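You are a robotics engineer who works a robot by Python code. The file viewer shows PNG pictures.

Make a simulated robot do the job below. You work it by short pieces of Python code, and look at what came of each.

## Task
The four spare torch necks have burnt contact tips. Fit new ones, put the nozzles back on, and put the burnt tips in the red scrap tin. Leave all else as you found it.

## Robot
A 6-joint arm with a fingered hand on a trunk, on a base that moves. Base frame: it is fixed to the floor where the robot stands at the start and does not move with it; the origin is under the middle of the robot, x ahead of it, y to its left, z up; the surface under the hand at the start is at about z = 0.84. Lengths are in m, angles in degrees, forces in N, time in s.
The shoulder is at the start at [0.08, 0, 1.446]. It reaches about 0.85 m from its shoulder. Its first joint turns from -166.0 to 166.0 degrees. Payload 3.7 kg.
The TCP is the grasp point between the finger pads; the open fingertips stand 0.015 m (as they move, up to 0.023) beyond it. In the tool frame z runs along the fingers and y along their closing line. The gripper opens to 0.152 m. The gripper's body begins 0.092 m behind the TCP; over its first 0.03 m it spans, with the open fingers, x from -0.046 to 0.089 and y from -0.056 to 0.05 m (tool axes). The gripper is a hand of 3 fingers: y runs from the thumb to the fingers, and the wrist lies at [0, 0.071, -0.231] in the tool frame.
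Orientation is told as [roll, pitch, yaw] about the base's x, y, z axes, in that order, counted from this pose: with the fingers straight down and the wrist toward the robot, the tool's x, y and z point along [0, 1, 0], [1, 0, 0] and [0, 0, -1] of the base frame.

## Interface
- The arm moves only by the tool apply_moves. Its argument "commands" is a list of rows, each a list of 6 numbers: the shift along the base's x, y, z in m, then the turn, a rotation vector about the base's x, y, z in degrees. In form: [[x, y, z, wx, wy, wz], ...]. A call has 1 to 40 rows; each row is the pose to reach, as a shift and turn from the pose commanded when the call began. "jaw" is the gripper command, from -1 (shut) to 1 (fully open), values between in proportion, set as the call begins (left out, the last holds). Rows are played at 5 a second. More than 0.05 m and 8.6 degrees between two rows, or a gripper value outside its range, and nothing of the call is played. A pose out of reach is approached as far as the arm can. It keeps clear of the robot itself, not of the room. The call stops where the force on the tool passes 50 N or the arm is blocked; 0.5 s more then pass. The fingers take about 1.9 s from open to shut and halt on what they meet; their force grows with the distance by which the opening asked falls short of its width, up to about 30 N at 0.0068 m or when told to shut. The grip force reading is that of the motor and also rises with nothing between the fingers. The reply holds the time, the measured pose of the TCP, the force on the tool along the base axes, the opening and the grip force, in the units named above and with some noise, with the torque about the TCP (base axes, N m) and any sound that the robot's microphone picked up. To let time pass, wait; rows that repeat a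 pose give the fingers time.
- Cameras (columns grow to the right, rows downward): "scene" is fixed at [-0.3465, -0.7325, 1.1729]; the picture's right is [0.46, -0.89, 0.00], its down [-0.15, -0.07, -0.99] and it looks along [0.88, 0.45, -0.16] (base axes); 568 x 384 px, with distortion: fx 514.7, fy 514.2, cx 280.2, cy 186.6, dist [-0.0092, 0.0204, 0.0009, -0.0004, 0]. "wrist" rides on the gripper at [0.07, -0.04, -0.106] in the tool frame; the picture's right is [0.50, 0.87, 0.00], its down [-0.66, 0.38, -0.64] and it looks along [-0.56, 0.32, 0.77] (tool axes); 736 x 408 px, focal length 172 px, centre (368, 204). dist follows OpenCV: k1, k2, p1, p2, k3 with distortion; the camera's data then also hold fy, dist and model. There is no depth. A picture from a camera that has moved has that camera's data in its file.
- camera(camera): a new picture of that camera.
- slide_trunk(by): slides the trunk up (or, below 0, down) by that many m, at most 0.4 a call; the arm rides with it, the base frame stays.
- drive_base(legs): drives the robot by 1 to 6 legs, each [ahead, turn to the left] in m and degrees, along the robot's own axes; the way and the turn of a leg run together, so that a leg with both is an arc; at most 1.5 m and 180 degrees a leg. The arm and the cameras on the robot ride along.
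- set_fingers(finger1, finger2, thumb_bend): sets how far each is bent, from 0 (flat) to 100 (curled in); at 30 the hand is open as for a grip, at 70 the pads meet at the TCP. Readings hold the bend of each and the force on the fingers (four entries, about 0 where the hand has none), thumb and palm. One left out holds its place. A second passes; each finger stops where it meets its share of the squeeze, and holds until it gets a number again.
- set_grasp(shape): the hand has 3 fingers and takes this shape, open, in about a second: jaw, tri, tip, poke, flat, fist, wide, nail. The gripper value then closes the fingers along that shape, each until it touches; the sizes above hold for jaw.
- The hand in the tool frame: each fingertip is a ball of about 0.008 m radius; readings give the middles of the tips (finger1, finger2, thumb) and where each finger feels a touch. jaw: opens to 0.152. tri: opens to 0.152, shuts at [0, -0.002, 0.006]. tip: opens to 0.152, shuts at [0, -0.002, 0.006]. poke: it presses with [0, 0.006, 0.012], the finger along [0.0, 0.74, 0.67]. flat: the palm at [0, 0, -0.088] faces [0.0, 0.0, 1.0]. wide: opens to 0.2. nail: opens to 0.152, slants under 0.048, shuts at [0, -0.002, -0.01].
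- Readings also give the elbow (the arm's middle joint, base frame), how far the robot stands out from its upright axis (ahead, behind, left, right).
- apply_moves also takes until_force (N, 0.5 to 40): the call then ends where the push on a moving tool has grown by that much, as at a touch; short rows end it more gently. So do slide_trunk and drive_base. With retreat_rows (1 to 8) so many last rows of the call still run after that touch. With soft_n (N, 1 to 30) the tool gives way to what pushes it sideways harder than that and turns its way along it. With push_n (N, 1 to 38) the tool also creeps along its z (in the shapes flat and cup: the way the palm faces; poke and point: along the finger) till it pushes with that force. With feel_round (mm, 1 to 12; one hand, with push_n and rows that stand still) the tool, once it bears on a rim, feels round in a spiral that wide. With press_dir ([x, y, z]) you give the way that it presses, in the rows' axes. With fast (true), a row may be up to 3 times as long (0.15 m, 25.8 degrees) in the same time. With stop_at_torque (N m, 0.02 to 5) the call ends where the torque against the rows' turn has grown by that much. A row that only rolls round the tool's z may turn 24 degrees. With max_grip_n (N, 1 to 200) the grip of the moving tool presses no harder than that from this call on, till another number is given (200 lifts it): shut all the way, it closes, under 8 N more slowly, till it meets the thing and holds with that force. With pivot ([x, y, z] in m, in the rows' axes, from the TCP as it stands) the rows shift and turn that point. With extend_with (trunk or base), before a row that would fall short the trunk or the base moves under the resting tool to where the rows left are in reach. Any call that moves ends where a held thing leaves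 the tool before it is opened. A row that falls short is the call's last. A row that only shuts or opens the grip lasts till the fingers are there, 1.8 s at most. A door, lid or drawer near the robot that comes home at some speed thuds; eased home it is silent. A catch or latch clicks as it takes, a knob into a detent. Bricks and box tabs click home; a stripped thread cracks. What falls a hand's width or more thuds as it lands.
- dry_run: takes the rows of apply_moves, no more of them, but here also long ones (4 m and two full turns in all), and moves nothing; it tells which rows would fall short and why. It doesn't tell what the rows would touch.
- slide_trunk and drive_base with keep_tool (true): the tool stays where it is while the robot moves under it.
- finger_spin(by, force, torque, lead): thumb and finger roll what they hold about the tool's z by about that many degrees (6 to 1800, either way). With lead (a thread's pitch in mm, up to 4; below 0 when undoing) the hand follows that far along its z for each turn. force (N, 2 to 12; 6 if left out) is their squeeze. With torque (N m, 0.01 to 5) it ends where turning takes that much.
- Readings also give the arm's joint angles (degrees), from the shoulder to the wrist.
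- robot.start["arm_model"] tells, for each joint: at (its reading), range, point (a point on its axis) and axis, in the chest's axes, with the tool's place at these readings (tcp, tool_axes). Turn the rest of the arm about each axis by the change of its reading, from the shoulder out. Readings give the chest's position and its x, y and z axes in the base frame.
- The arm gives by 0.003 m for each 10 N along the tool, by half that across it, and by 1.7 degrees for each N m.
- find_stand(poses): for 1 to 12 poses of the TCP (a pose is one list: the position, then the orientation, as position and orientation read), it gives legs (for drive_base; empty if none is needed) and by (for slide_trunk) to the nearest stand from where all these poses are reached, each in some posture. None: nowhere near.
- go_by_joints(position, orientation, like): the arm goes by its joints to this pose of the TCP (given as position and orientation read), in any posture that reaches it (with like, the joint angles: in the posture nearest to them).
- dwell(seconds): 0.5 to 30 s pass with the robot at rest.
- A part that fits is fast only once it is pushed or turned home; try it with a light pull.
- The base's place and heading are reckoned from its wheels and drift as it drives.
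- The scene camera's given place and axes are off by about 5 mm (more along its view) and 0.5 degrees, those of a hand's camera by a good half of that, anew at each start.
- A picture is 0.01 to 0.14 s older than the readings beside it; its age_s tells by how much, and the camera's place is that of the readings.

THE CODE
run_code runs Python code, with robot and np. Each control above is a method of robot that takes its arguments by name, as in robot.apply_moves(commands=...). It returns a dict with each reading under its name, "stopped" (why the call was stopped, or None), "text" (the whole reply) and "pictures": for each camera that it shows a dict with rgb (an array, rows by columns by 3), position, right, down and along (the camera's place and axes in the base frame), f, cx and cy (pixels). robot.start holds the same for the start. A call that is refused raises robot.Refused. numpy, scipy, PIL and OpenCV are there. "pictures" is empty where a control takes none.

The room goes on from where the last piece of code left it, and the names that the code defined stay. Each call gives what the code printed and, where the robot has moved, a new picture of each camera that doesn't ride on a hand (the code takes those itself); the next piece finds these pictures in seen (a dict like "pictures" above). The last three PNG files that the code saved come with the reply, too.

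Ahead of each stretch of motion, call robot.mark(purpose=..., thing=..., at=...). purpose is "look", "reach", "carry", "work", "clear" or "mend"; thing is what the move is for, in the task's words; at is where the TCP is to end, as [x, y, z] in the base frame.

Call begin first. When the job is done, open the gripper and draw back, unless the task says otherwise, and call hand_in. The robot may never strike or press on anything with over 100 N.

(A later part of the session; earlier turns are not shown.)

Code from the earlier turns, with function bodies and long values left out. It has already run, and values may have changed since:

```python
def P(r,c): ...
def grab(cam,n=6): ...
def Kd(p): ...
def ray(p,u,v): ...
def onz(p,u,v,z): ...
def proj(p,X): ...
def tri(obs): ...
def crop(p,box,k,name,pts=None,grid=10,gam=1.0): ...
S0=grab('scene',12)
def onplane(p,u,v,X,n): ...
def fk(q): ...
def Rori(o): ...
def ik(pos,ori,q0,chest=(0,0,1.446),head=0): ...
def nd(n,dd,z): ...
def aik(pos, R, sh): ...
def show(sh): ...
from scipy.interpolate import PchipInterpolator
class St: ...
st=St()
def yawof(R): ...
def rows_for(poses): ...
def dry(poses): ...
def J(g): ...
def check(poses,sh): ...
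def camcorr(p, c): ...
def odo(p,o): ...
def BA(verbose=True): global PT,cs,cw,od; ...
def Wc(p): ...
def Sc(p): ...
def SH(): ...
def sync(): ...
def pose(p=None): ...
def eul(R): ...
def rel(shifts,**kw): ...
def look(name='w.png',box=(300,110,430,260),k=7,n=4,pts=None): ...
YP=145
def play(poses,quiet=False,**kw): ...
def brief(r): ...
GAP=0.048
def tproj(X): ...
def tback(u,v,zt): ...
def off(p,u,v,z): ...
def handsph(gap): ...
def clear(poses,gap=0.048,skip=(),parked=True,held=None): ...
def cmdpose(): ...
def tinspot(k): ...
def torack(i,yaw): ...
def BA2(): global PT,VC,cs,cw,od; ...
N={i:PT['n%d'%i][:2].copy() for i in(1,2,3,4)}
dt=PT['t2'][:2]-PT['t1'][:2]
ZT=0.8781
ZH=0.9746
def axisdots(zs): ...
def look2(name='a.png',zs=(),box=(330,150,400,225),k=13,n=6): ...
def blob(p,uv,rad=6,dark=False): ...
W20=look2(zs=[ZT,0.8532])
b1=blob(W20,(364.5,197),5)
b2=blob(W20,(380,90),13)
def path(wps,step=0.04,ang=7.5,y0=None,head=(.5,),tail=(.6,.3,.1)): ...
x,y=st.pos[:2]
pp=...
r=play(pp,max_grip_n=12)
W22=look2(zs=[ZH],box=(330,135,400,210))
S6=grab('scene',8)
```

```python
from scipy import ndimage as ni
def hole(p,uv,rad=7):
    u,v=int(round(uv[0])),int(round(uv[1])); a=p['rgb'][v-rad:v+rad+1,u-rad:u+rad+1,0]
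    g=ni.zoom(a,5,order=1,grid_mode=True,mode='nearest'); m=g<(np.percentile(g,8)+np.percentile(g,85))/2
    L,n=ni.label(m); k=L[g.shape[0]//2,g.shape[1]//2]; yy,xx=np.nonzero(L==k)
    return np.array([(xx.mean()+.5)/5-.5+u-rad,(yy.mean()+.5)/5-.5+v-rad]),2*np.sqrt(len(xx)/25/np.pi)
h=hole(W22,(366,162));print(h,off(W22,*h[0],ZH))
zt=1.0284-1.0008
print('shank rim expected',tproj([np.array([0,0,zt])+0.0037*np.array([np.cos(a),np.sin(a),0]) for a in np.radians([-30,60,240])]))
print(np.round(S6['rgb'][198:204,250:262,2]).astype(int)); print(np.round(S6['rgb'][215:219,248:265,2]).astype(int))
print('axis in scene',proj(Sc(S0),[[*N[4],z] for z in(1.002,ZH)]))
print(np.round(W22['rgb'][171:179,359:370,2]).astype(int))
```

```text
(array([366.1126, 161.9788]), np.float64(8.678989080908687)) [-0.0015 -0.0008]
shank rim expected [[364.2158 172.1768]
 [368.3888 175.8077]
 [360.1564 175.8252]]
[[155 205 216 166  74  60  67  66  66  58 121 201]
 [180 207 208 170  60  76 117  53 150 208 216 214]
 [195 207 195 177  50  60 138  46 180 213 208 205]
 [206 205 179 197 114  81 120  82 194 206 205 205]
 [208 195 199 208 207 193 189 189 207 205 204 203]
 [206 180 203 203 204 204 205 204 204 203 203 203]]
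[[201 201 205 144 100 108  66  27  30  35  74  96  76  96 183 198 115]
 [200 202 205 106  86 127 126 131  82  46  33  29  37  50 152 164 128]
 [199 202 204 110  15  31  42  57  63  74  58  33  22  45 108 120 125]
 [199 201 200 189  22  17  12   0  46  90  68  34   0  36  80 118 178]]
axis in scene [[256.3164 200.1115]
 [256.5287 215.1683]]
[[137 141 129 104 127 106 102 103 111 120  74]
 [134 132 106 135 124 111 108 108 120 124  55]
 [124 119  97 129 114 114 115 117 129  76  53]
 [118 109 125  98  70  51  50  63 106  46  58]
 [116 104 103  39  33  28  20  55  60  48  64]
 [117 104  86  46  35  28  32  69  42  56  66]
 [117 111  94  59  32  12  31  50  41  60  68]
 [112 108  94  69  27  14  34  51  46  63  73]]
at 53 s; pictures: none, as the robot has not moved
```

```python
r=rel([[-0.0010,-0.0008,-0.009],[-0.0015,-0.0012,-0.017],[-0.0015,-0.0012,-0.021],[-0.0015,-0.0012,-0.022]])
W23=look2(zs=[ZH],box=(330,135,400,210))
S7=grab('scene',8); crop(S7,(235,190,280,240),20,'b.png',grid=5)
print(np.round(S7['rgb'][209:217,250:263,2]).astype(int))
```

```text
stopped: None | time=54.0 position=[0.426, -0.2851, 1.0068] orientation=[-0.1, -0.2, 157.1] contact_force=[-0.1, 0.2, -0.5] ft_torque=[-0.03, 0.03, 0.01] finger_gap=0.0084 finger_force=11.4 mid [-0.2  0.4  5.6] ff [10.5, 10.7, 0.0, 0.0, 11.3] chestz 1.3759
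cam-pose [ 0.4278 -0.2851  1.006 ] [ -0.0537  -0.2491 157.2068] cmd [ 0.4266 -0.2848  1.006 ]
[[216 216 215 211 123  69  80  83  84  85  82  73  69]
 [205 202 201 196 128  67  68  72  75  73  73  82 174]
 [201 200 202 170  91  43  48  96  61  69 130 194 214]
 [200 202 201 136 133  63  39 150  58  53 160 210 204]
 [202 203 167  92 155 161  84  47  69  79 177 205 201]
 [203 205 152 136 136 118 103  59 154  98 164 204 205]
 [205 145 100  87  44  14  24  12  77  89  57  88 185]
 [206 107  88 129 126 125  71  36  25  22  33  42 153]]
at 54 s; pictures: scene, a.png, b.png
```

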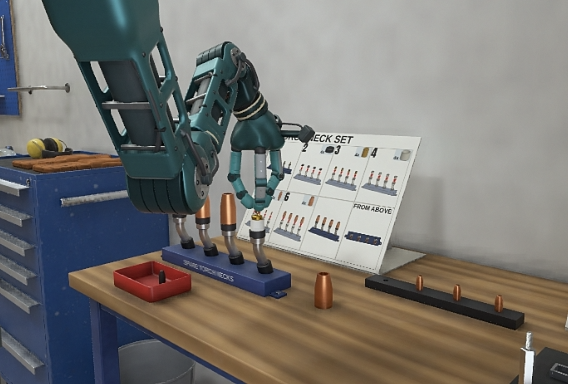

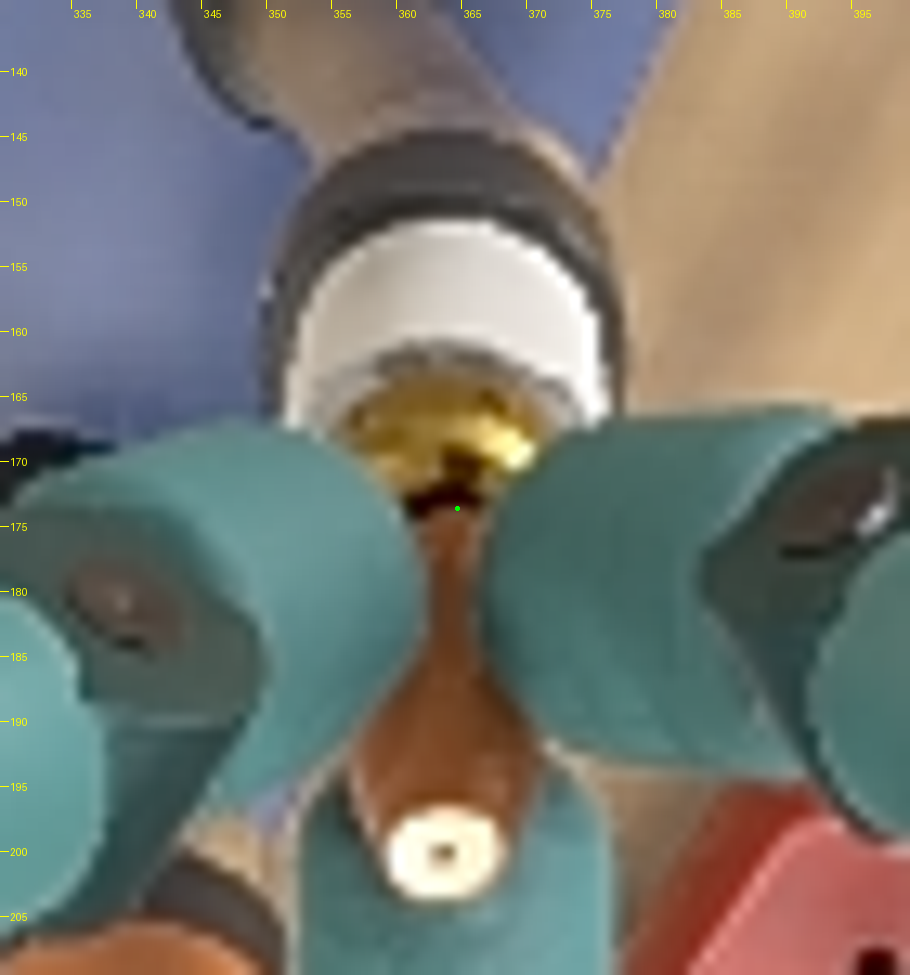

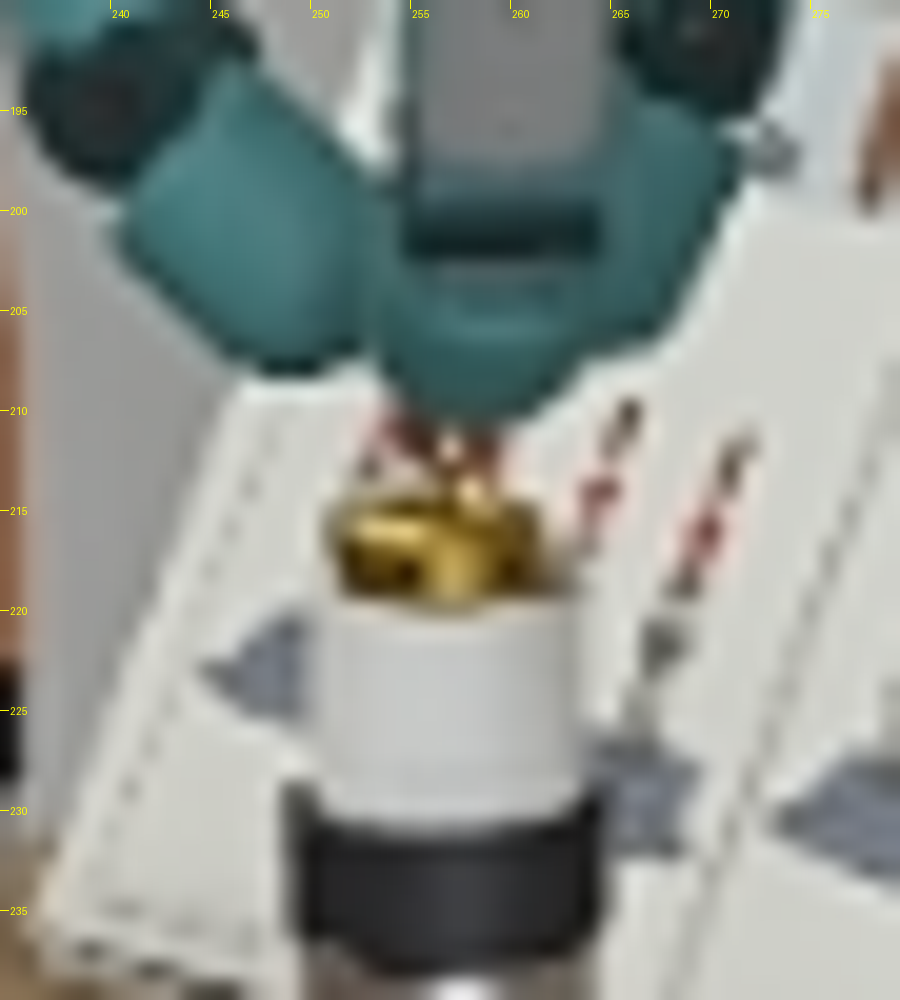

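```python
robot.mark(purpose='work',thing='new contact tip in neck 4',at=[*N[4],0.993])
r=rel([[0.0002,0,-0.003],[0.0003,0,-0.006],[0.0003,0,-0.009],[0.0003,0,-0.012],[0.0003,0,-0.015]],until_force=4); print(r['text'][-400:])
W24=look2(zs=[ZH],box=(330,135,400,210))
S7=grab('scene',8); crop(S7,(235,190,280,240),20,'b.png',grid=5)
```

```text
stopped: stopped in row 5: the force on the tool changed by as much as was asked; the commanded pose now lies on the row's line, as far along as the tool got | time=55.8 position=[0.4274, -0.2848, 0.9935] orientation=[-0.1, -0.1, 157.1] contact_force=[0.6, -0.2, 0.8] ft_torque=[0.03, -0.04, 0.02] finger_gap=0.0084 finger_force=11.5 mid [-0.2 -0.   5.7] ff [10.3, 10.4, 0.0, 0.1, 11.7] chestz 1.3759
eft (down, up): [-0.736, 0.104]
robot x, y, heading: [-0.1014, -0.3546, -5.9]
stands out: [0.58, 0.268, 0.304, 0.304]
chest position: [-0.1042, -0.3532, 1.3759]
chest axes: [[0.9945, -0.1049, 0.0001], [0.1049, 0.9945, -0.0001], [-0.0001, 0.0001, 1.0]]
stopped in row 5: the force on the tool changed by as much as was asked; the commanded pose now lies on the row's line, as far along as the tool got
cam-pose [ 0.4277 -0.2865  0.9942] [ -0.0786  -0.278  157.1313] cmd [ 0.4269 -0.2848  0.9938]
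at 56 s; pictures: scene, a.png, b.png
```

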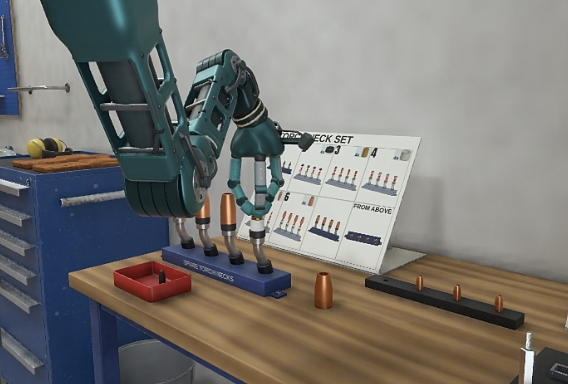

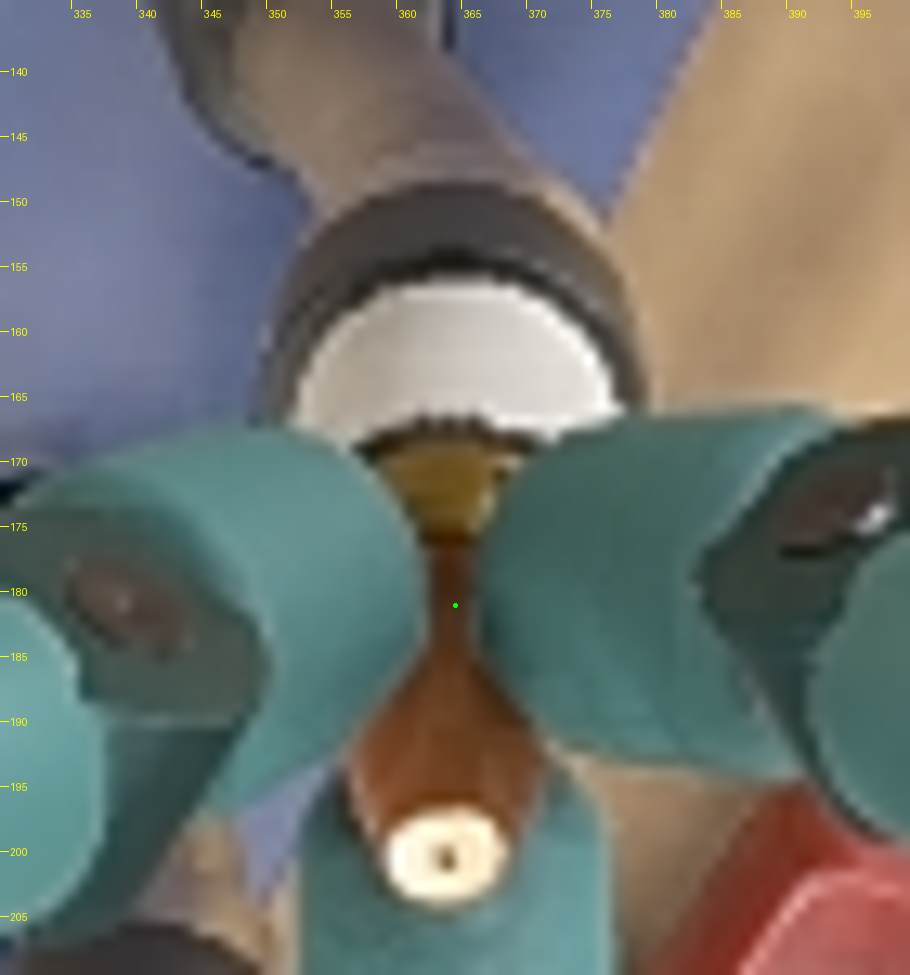

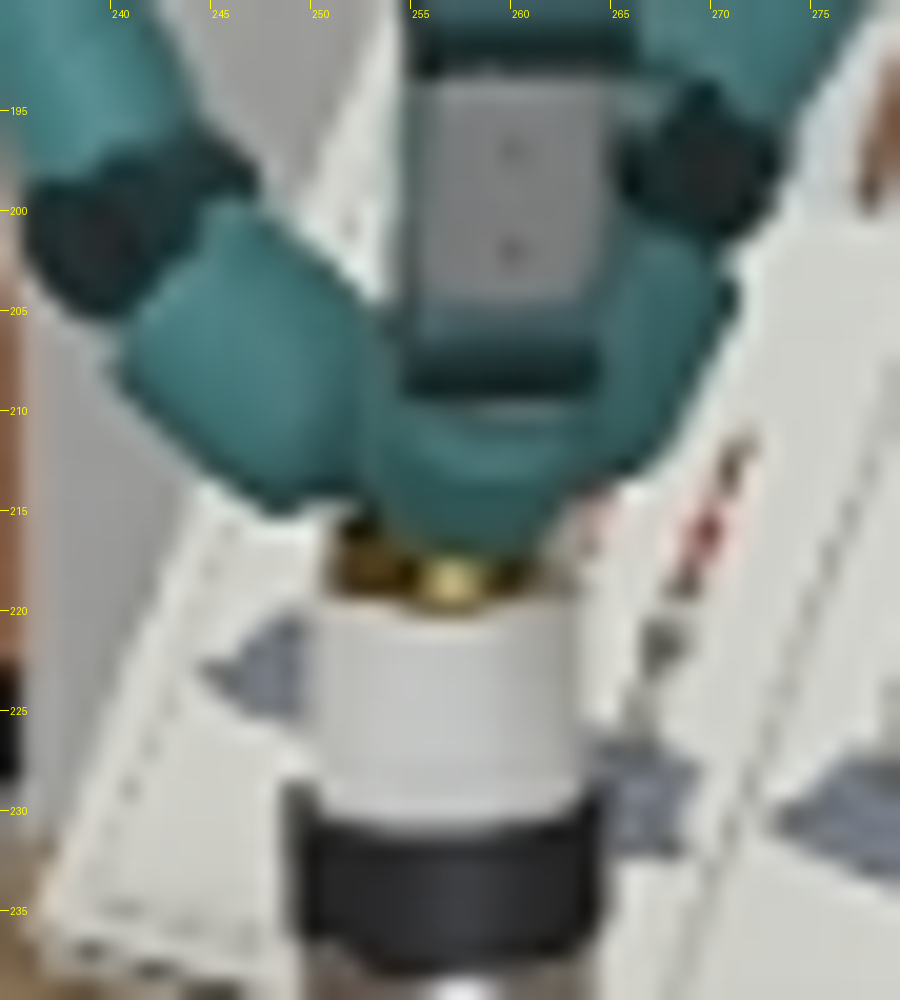

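```python
zs=st.pos[2]
r=rel([[0,0,-0.0015],[0,0,-0.003]]); print(r['text'][:60],'...',r['text'][-150:]); print(r.get('touch'))
W25=look2(zs=[ZH],box=(330,135,400,210))
```

```text
stopped: None | time=56.7 position=[0.4272, -0.2847, 0.9932] orientation=[-0.1, -0.1, 157.1] contact_force=[0.9, 1.6, 6.2] ft_torque=[0.01, -0.03, -0.04] finger_gap=0.0084 finger_force=12.1 mid [-0.4  0.2  5.6] ff [10.9, 12.7, 0.0, 0.0, 12.3] chestz 1.376
time: 56.7
position: [0.4272, -0.2847, 0.9932]
orientation:  ...  0.268, 0.304, 0.304]
chest position: [-0.1046, -0.3532, 1.376]
chest axes: [[0.9945, -0.1048, 0.0005], [0.1048, 0.9945, 0.0], [-0.0005, 0.0001, 1.0]]
[[0.0051, 0.003, 0.006], [-0.006, 0.0028, 0.0066], [-0.0008, -0.0059, 0.006]]
cam-pose [ 0.4273 -0.2853  0.9943] [ -0.1707   0.0624 157.0727] cmd [ 0.4269 -0.2848  0.9908]
at 57 s; pictures: scene, a.png
```

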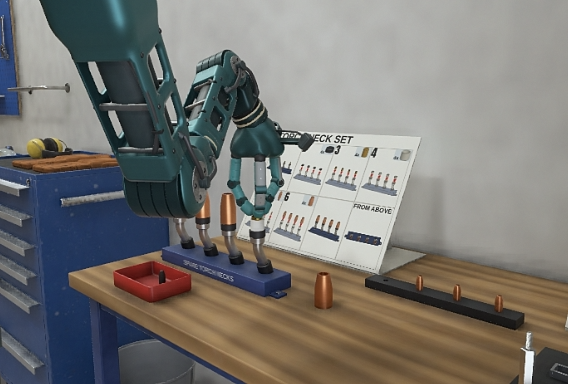

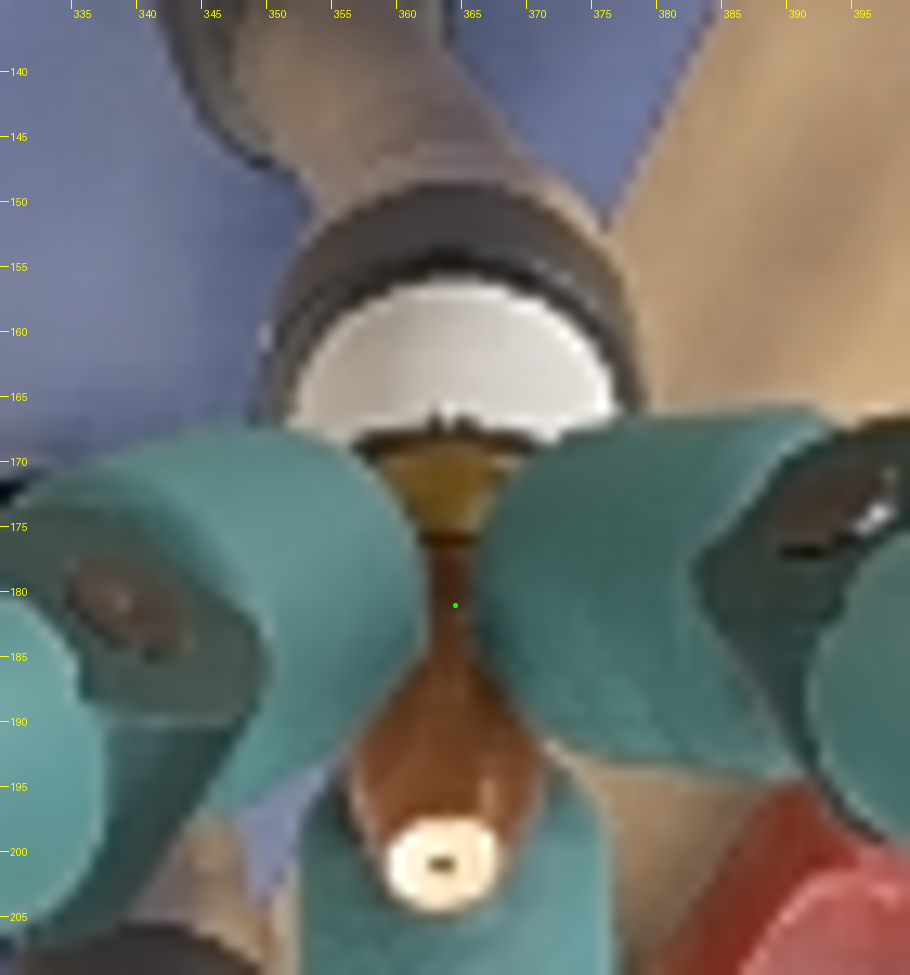

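```python
r=rel([[0,0,-0.0025]]); print(r.get('touch'))
W26=look2('c.png',zs=[ZH],box=(330,135,400,210),k=8)
robot.mark(purpose='clear',thing='new contact tip in neck 4',at=[*N[4],1.03])
r=rel([[0,0,0.005],[0,0,0.005]],jaw=J(GAP))
W27=look2(zs=[ZH,0.9998],box=(330,135,400,210))
S7=grab('scene',8); crop(S7,(235,190,280,240),20,'b.png',grid=5)
```

```text
stopped: None | time=57.4 position=[0.4265, -0.2847, 0.993] orientation=[-0.3, 0.2, 157.2] contact_force=[-0.4, 1.2, 12.5] ft_torque=[0.06, 0.03, 0.01] finger_gap=0.0083 finger_force=12.5 mid [-0.4  0.2  5.6] ff [11.6, 17.1, 0.1, 0.0, 12.9] chestz 1.3752
[[0.005, 0.0024, 0.0059], [-0.0078, 0.0039, 0.0077], [-0.0012, -0.0055, 0.005]]
cam-pose [ 0.4274 -0.2852  0.994 ] [ -0.3095   0.109  157.1155] cmd [ 0.4269 -0.2848  0.9883]
stopped: None | time=58.3 position=[0.4271, -0.2854, 0.992] orientation=[0.0, -0.2, 157.1] contact_force=[-1.2, -0.5, 0.4] ft_torque=[-0.04, 0.0, 0.0] finger_gap=0.0193 finger_force=0.1 mid [-0.6  0.4  5.7] ff [0.0, 0.0, 0.1, 0.0, 0.0] chestz 1.3763
cam-pose [ 0.4282 -0.2871  0.9935] [ -0.1199  -0.2913 157.1503] cmd [ 0.4269 -0.2848  0.9933]
at 59 s; pictures: scene, c.png, a.png, b.png
```

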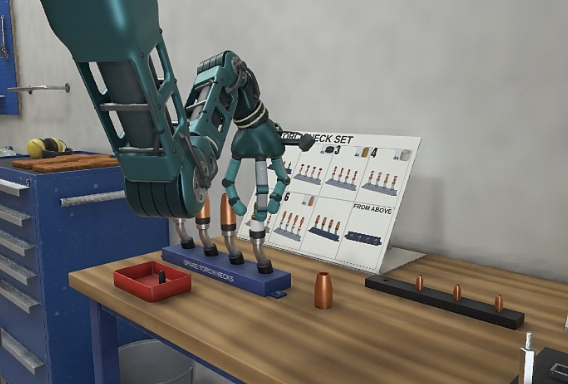

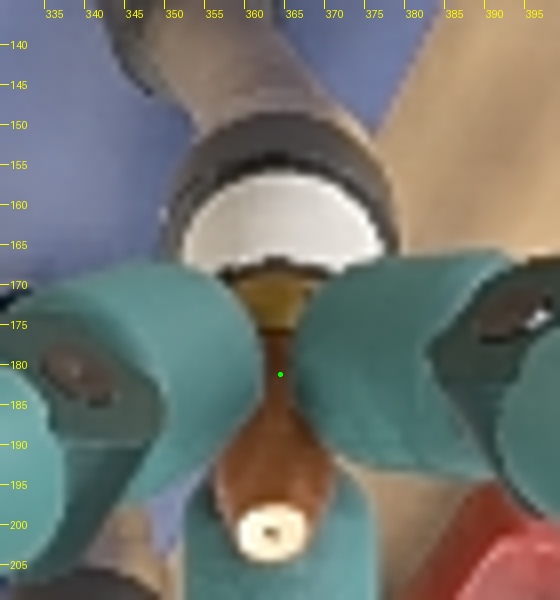

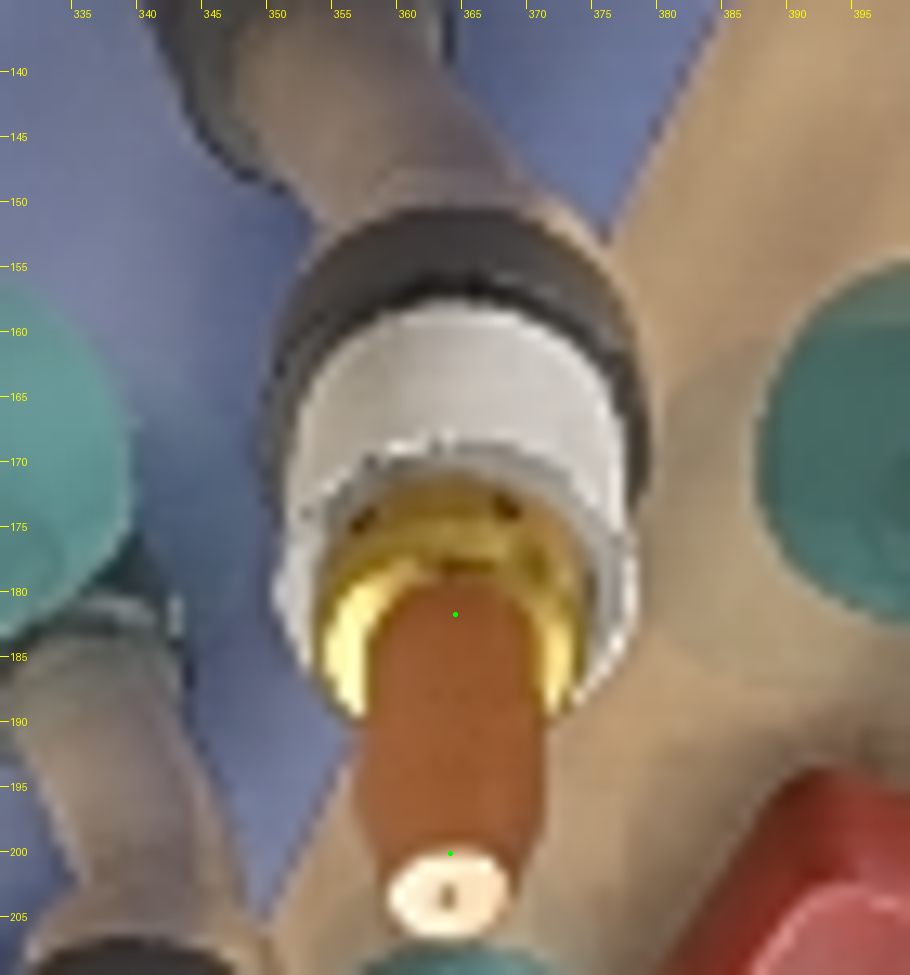

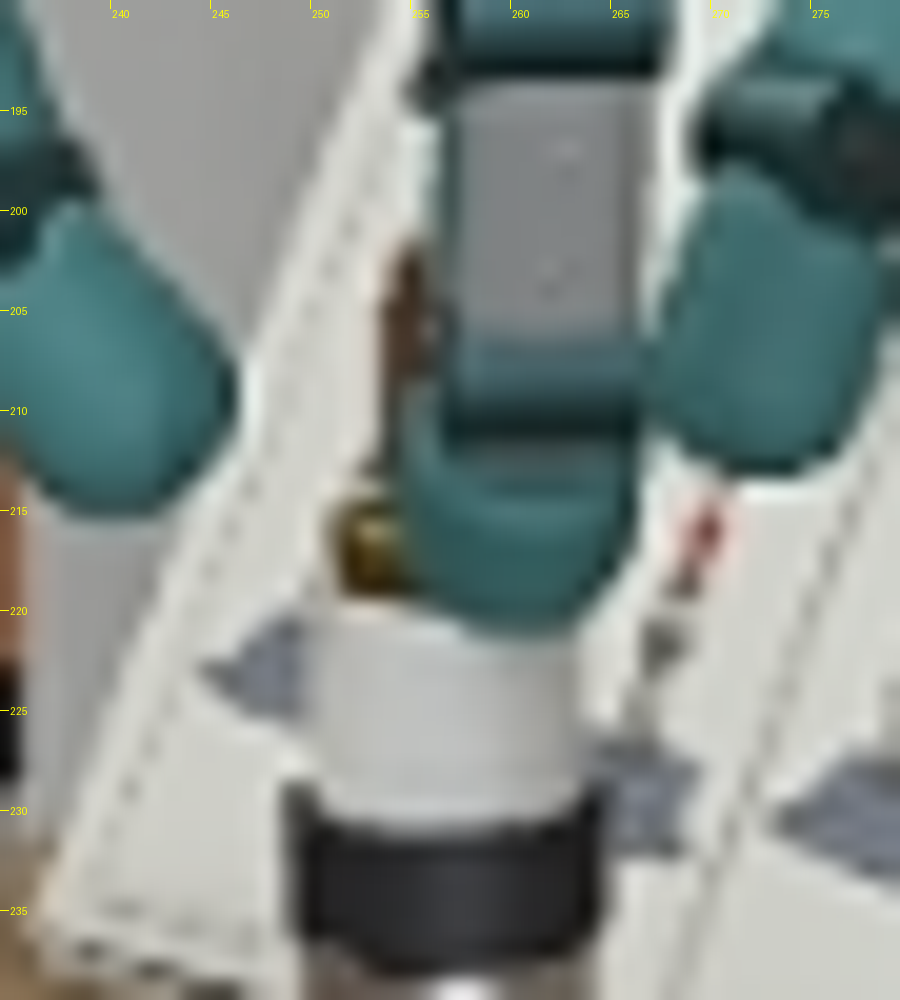

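```python
c=cmdpose();print(c,st.pos); st.pos=c
PKm=np.array([0.4075,-0.4218]); ZPR=0.8945
robot.mark(purpose='reach',thing='nozzle of torch neck 4',at=[*PKm,0.864])
x,y=st.pos[:2]
pp=path([[x,y,1.02,157],[0.422,-0.335,1.03,152],[0.41,-0.405,0.975,146],[PKm[0],PKm[1]+0.0015,0.92,YP]],head=(.3,.6));clear(pp,GAP,skip=['n4','park'])
r=play(pp)
W28=look2(zs=[ZPR],box=(330,135,400,210))
S7=grab('scene',8); crop(S7,(235,190,280,240),20,'b.png',grid=5)
```

```text
[ 0.4272 -0.2857  0.9925] [ 0.4269 -0.2848  0.9933]
9 rows clear {'n3': 0.025} {'D': 0.437, 'th': 103.093, 'q7': 155.996}
stopped: None | time=60.8 position=[0.407, -0.4208, 0.9226] orientation=[-0.1, 0.2, 144.9] contact_force=[0.1, -0.2, 0.3] ft_torque=[0.03, -0.02, 0.0] finger_gap=0.0477 finger_force=0.0 mid [-0.2 -0.2  6.8] ff [0.0, 0.0, 0.0, 0.0, 0.0] chestz 1.3764
cam-pose [ 0.4083 -0.4201  0.9219] [ -0.0957   0.0413 144.9992] cmd [ 0.4075 -0.4203  0.92  ]
at 61 s; pictures: scene, a.png, b.png
```

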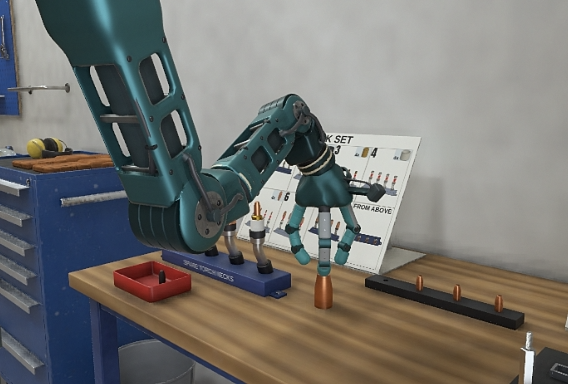

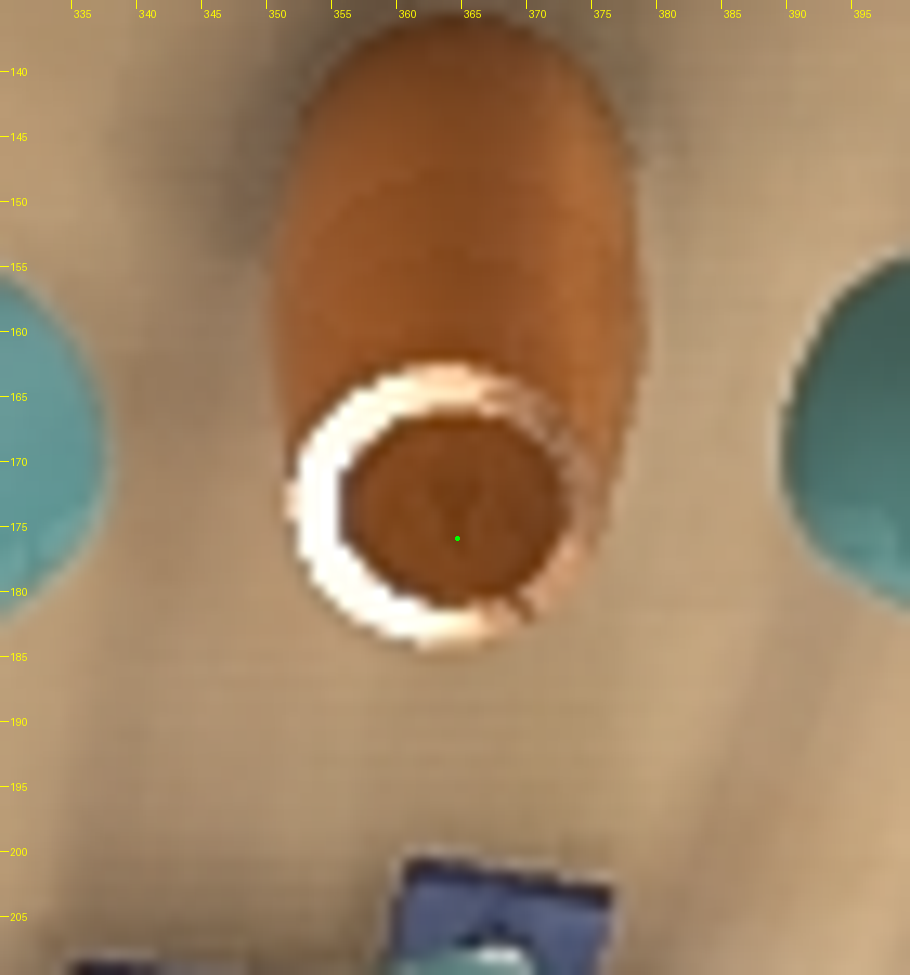

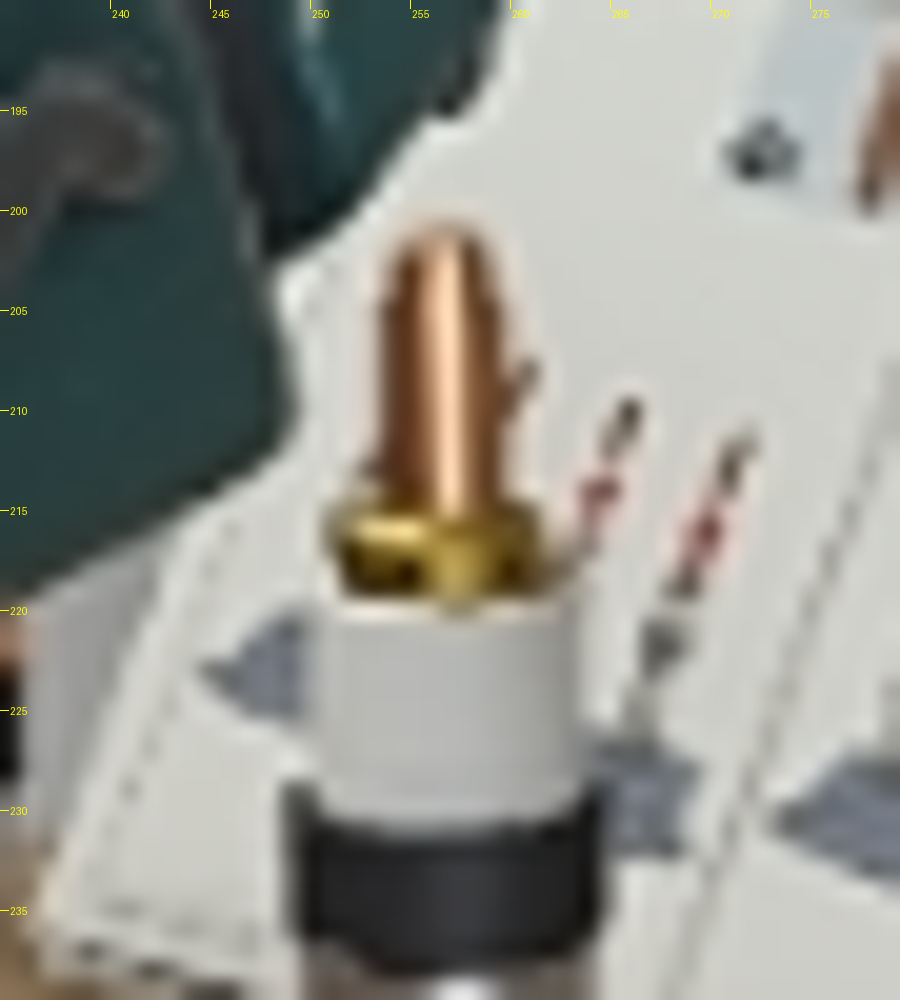

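```python
o=off(W28,364.3,173.5,ZPR);print(o)
q=st.pos[:2]+0.7*o
r=play(path([[*q,0.863,YP]],step=0.025,head=(),tail=(.5,.15)))
W29=look2('c.png',zs=[ZPR],box=(330,155,400,245),k=8,n=2)
r=rel([[0,0,0]],jaw=-1,max_grip_n=20)
robot.mark(purpose='carry',thing='nozzle of torch neck 4',at=[*N[4],0.974])
x,y=st.pos[:2]
pp=path([[x,y,0.89,YP],[x+.003,y+0.02,0.98,147],[0.421,-0.335,1.048,153],[N[4][0]-.001,N[4][1]-0.006,1.055,156.5],[N[4][0]-0.0005,N[4][1]-0.0017,1.04,157]],head=(.25,.6));clear(pp,0.03,parked=False,held=[(0,0,0.016,0.017)])
r=play(pp)
W30=look2(zs=[ZH,0.966,1.04+0.0305],box=(330,130,400,245),k=9)
S8=grab('scene',8); crop(S8,(235,170,280,240),15,'b.png',grid=5)
```

```text
[-0.0003 -0.0027]
stopped: None | time=61.9 position=[0.4062, -0.4205, 0.8632] orientation=[0.0, -0.1, 145.0] contact_force=[-0.3, 0.2, 0.4] ft_torque=[-0.01, 0.0, -0.01] finger_gap=0.0477 finger_force=0.0 mid [-0.2 -0.2  6.8] ff [0.1, 0.0, 0.0, 0.0, 0.0] chestz 1.3764
cam-pose [ 0.4074 -0.422   0.864 ] [ -0.0434  -0.0447 144.9724] cmd [ 0.4073 -0.4222  0.863 ]
stopped: None | time=63.4 position=[0.4063, -0.4205, 0.863] orientation=[0.0, -0.1, 145.0] contact_force=[0.3, 0.2, -0.5] mean force=[0.19, 0.13, 0.14] ft_torque=[-0.03, 0.01, 0.01] finger_gap=0.0248 finger_force=14.3 mid [-0.1 -0.2  6. ] ff [13.0, 13.4, 0.0, 0.0, 13.6] chestz 1.3764
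11 rows clear {'n3': 0.047, 'n4': 0.0} {'D': 0.463, 'th': 106.521, 'q7': 157.947}
stopped: None | time=66.1 position=[0.425, -0.2837, 1.0383] orientation=[0.1, 0.0, 157.0] contact_force=[-0.3, 0.7, -0.7] ft_torque=[0.0, 0.02, 0.01] finger_gap=0.0252 finger_force=20.4 mid [-0.6  0.2  5.9] ff [17.6, 18.0, 0.1, 0.0, 18.6] chestz 1.3764
cam-pose [ 0.4274 -0.2845  1.0387] [  0.1068  -0.0116 157.0014] cmd [ 0.4276 -0.2853  1.04  ]
at 66 s; pictures: scene, c.png, a.png, b.png
```

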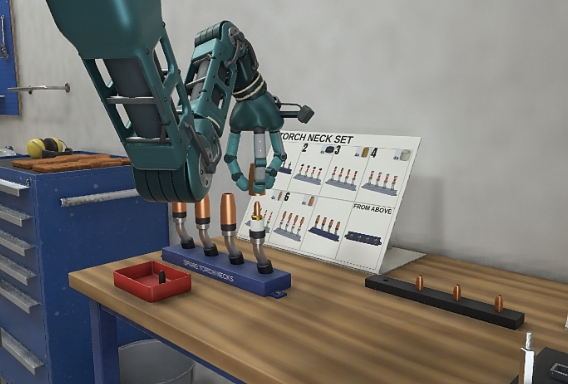

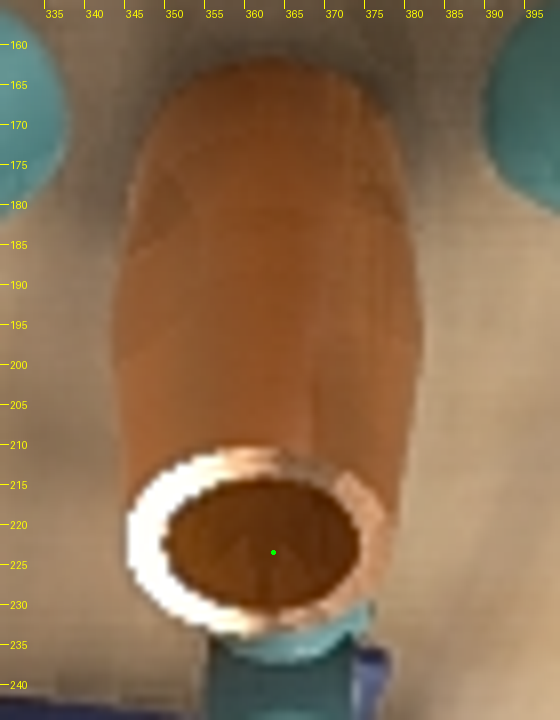

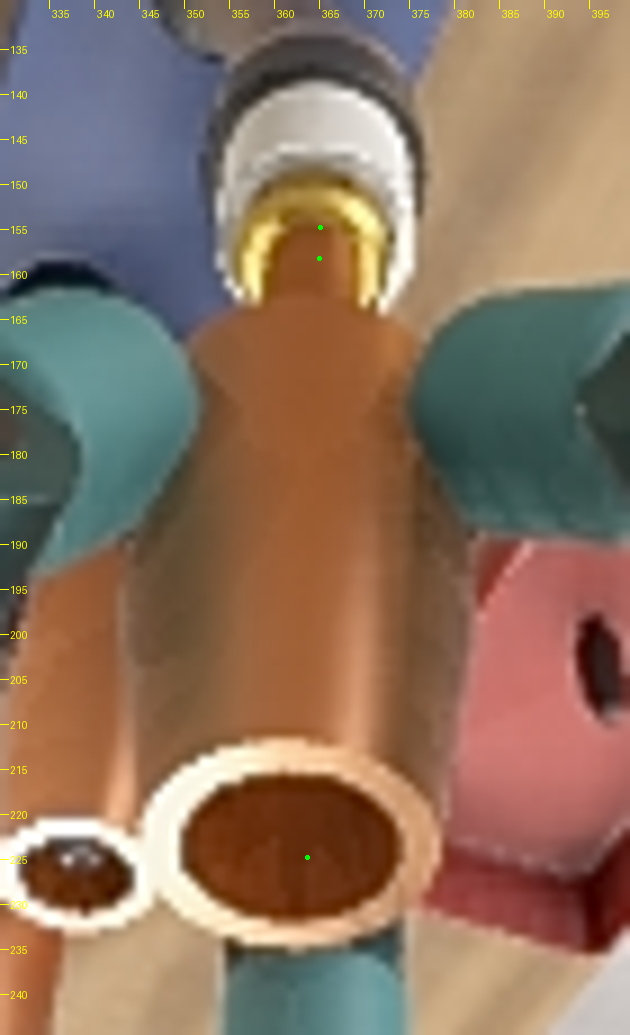

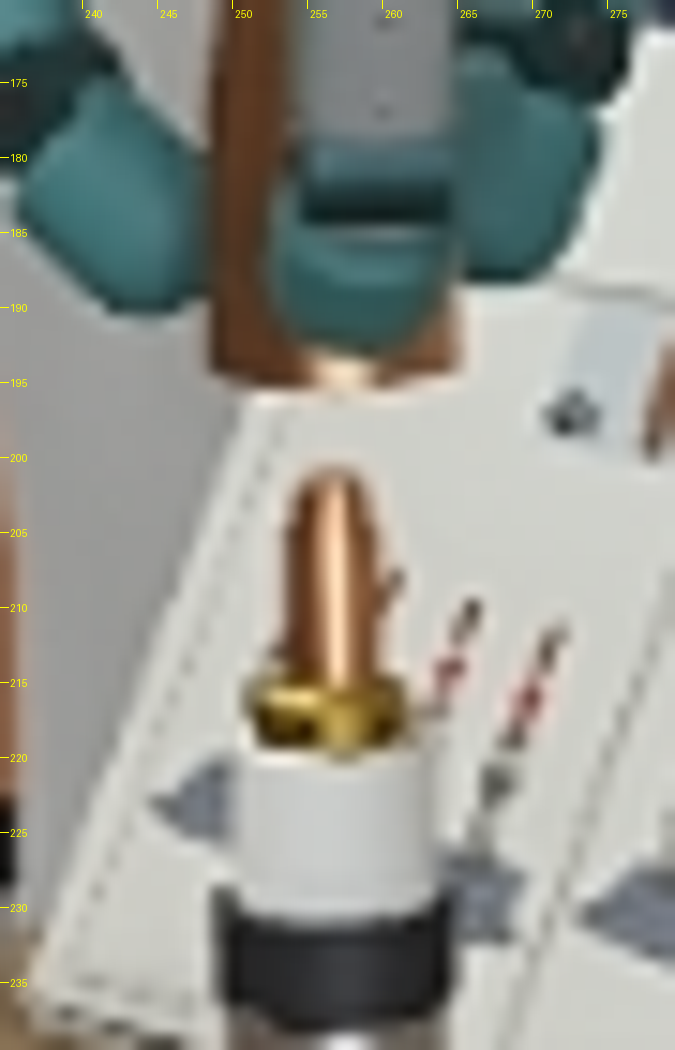

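```python
robot.mark(purpose='work',thing='nozzle onto torch neck 4',at=[*N[4],0.974])
r=rel([[-0.0002,0.0008,-0.012],[-0.0003,0.0012,-0.028],[-0.0003,0.0012,-0.037],[-0.0003,0.0012,-0.040]])
W31=look2('c.png',zs=[],box=(330,130,400,245),k=8,n=3)
S8=grab('scene',6); crop(S8,(235,180,280,245),14,'d.png',grid=5)
r=rel([[0,0,-0.005*k] for k in range(1,7)],until_force=5)
W32=look2(zs=[],box=(330,130,400,245),k=8,n=3)
```

```text
stopped: None | time=67.4 position=[0.4267, -0.2834, 1.0005] orientation=[0.1, 0.0, 157.0] contact_force=[-0.7, 0.6, -1.1] ft_torque=[-0.02, 0.0, 0.01] finger_gap=0.0249 finger_force=20.1 mid [-0.6  0.2  5.9] ff [18.0, 18.8, 0.0, 0.0, 18.9] chestz 1.3764
cam-pose [ 0.4262 -0.2837  1.0011] [  0.0398  -0.0106 156.9237] cmd [ 0.4273 -0.2841  1.    ]
stopped: stopped in row 3: the force on the tool changed by as much as was asked; the commanded pose now lies on the row's line, as far along as the tool got | time=68.5 position=[0.4266, -0.2822, 0.9951] orientation=[0.1, 0.0, 157.0] contact_force=[0.6, 0.5, 0.8] ft_torque=[0.01, 0.01, -0.01] finger_gap=0.0254 finger_force=20.1 mid [-0.7 -0.4  6. ] ff [19.6, 19.5, 0.0, 0.0, 19.5] chestz 1.3764
cam-pose [ 0.4287 -0.2846  0.994 ] [  0.1669   0.0595 157.0202] cmd [ 0.4273 -0.2841  0.9945]
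at 69 s; pictures: scene, c.png, d.png, a.png
```

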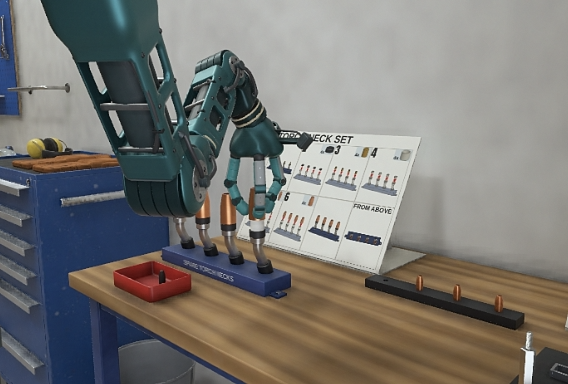

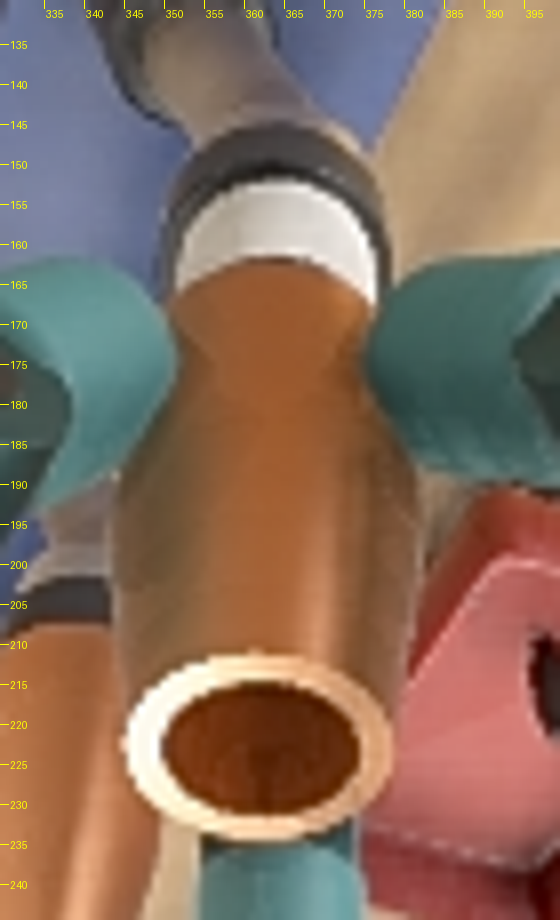

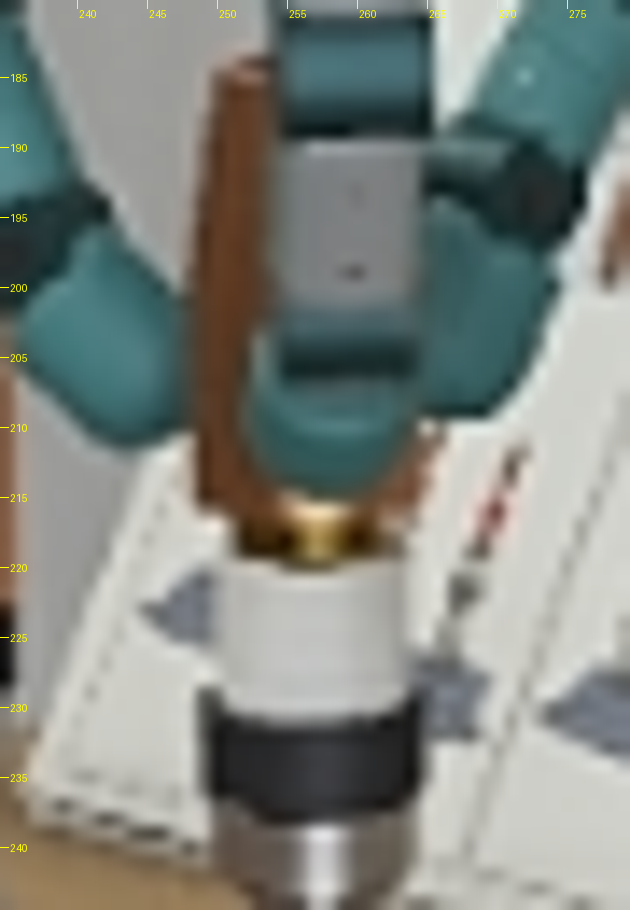

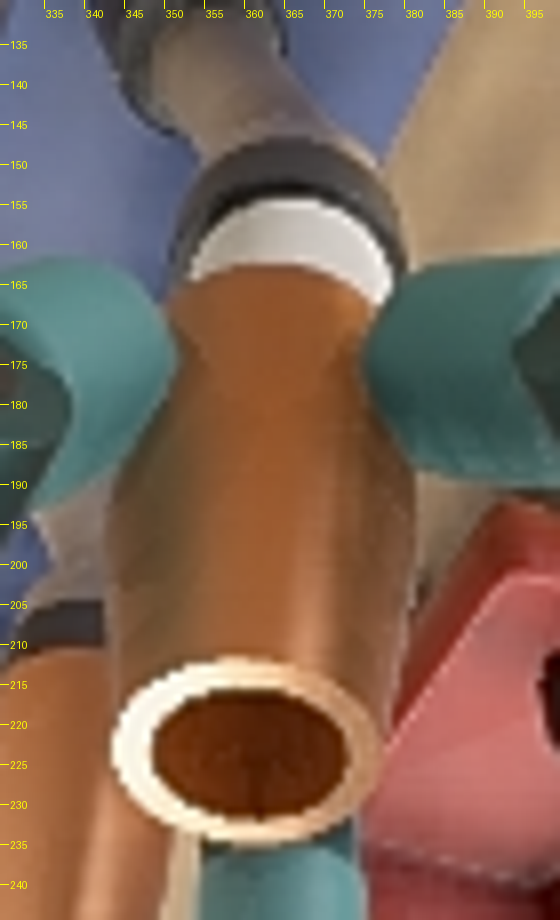

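```python
r=rel([[-0.0012,0,0]])
W33=look2('c.png',zs=[],box=(330,130,400,245),k=8,n=3)
r=rel([[0,0,0]]*3,push_n=16,feel_round=2); print(r['text'][-500:])
W34=look2(zs=[],box=(330,130,400,245),k=8,n=3)
S8=grab('scene',6); crop(S8,(235,180,280,245),14,'d.png',grid=5)
```

```text
stopped: None | time=69.2 position=[0.4249, -0.2834, 0.9927] orientation=[0.1, 0.0, 157.0] contact_force=[0.3, -0.3, -0.6] ft_torque=[-0.01, 0.02, -0.01] finger_gap=0.0253 finger_force=19.9 mid [-0.7 -0.4  6. ] ff [18.6, 19.2, 0.0, 0.0, 19.2] chestz 1.3764
cam-pose [ 0.4268 -0.2832  0.9934] [  0.113   -0.0205 156.9455] cmd [ 0.4261 -0.2841  0.9945]
stopped: stopped in row 3: it sank and bears again, or is held from two sides; the commanded pose is now the measured one | time=73.9 position=[0.4278, -0.2839, 0.9743] orientation=[0.1, 0.1, 157.1] contact_force=[-2.2, -1.8, 2.9] mean force=[-0.22, -0.47, 5.21] ft_torque=[0.0, -0.04, 0.0] finger_gap=0.0259 finger_force=20.0 mid [-0.7 -0.1  5.2] ff [19.6, 18.3, 0.0, 0.0, 20.1] chestz 1.3756
   >> heard: snap
 a turn about the tool's z of: [50.0, -20.0]
the tool went since the first touch: [0.0004, -0.0003, -0.0076]
trunk travel left (down, up): [-0.736, 0.104]
robot x, y, heading: [-0.1014, -0.3546, -5.9]
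stands out: [0.586, 0.268, 0.304, 0.304]
chest position: [-0.1057, -0.3527, 1.3756]
chest axes: [[0.9945, -0.1049, 0.0006], [0.1049, 0.9945, 0.0003], [-0.0006, -0.0002, 1.0]]
heard: snap
stopped in row 3: it sank and bears again, or is held from two sides; the commanded pose is now the measured one
cam-pose [ 0.4271 -0.285   0.9748] [ -0.0077   0.2265 157.1925] cmd [ 0.4261 -0.2841  0.9745]
at 74 s; pictures: scene, c.png, a.png, d.png
```

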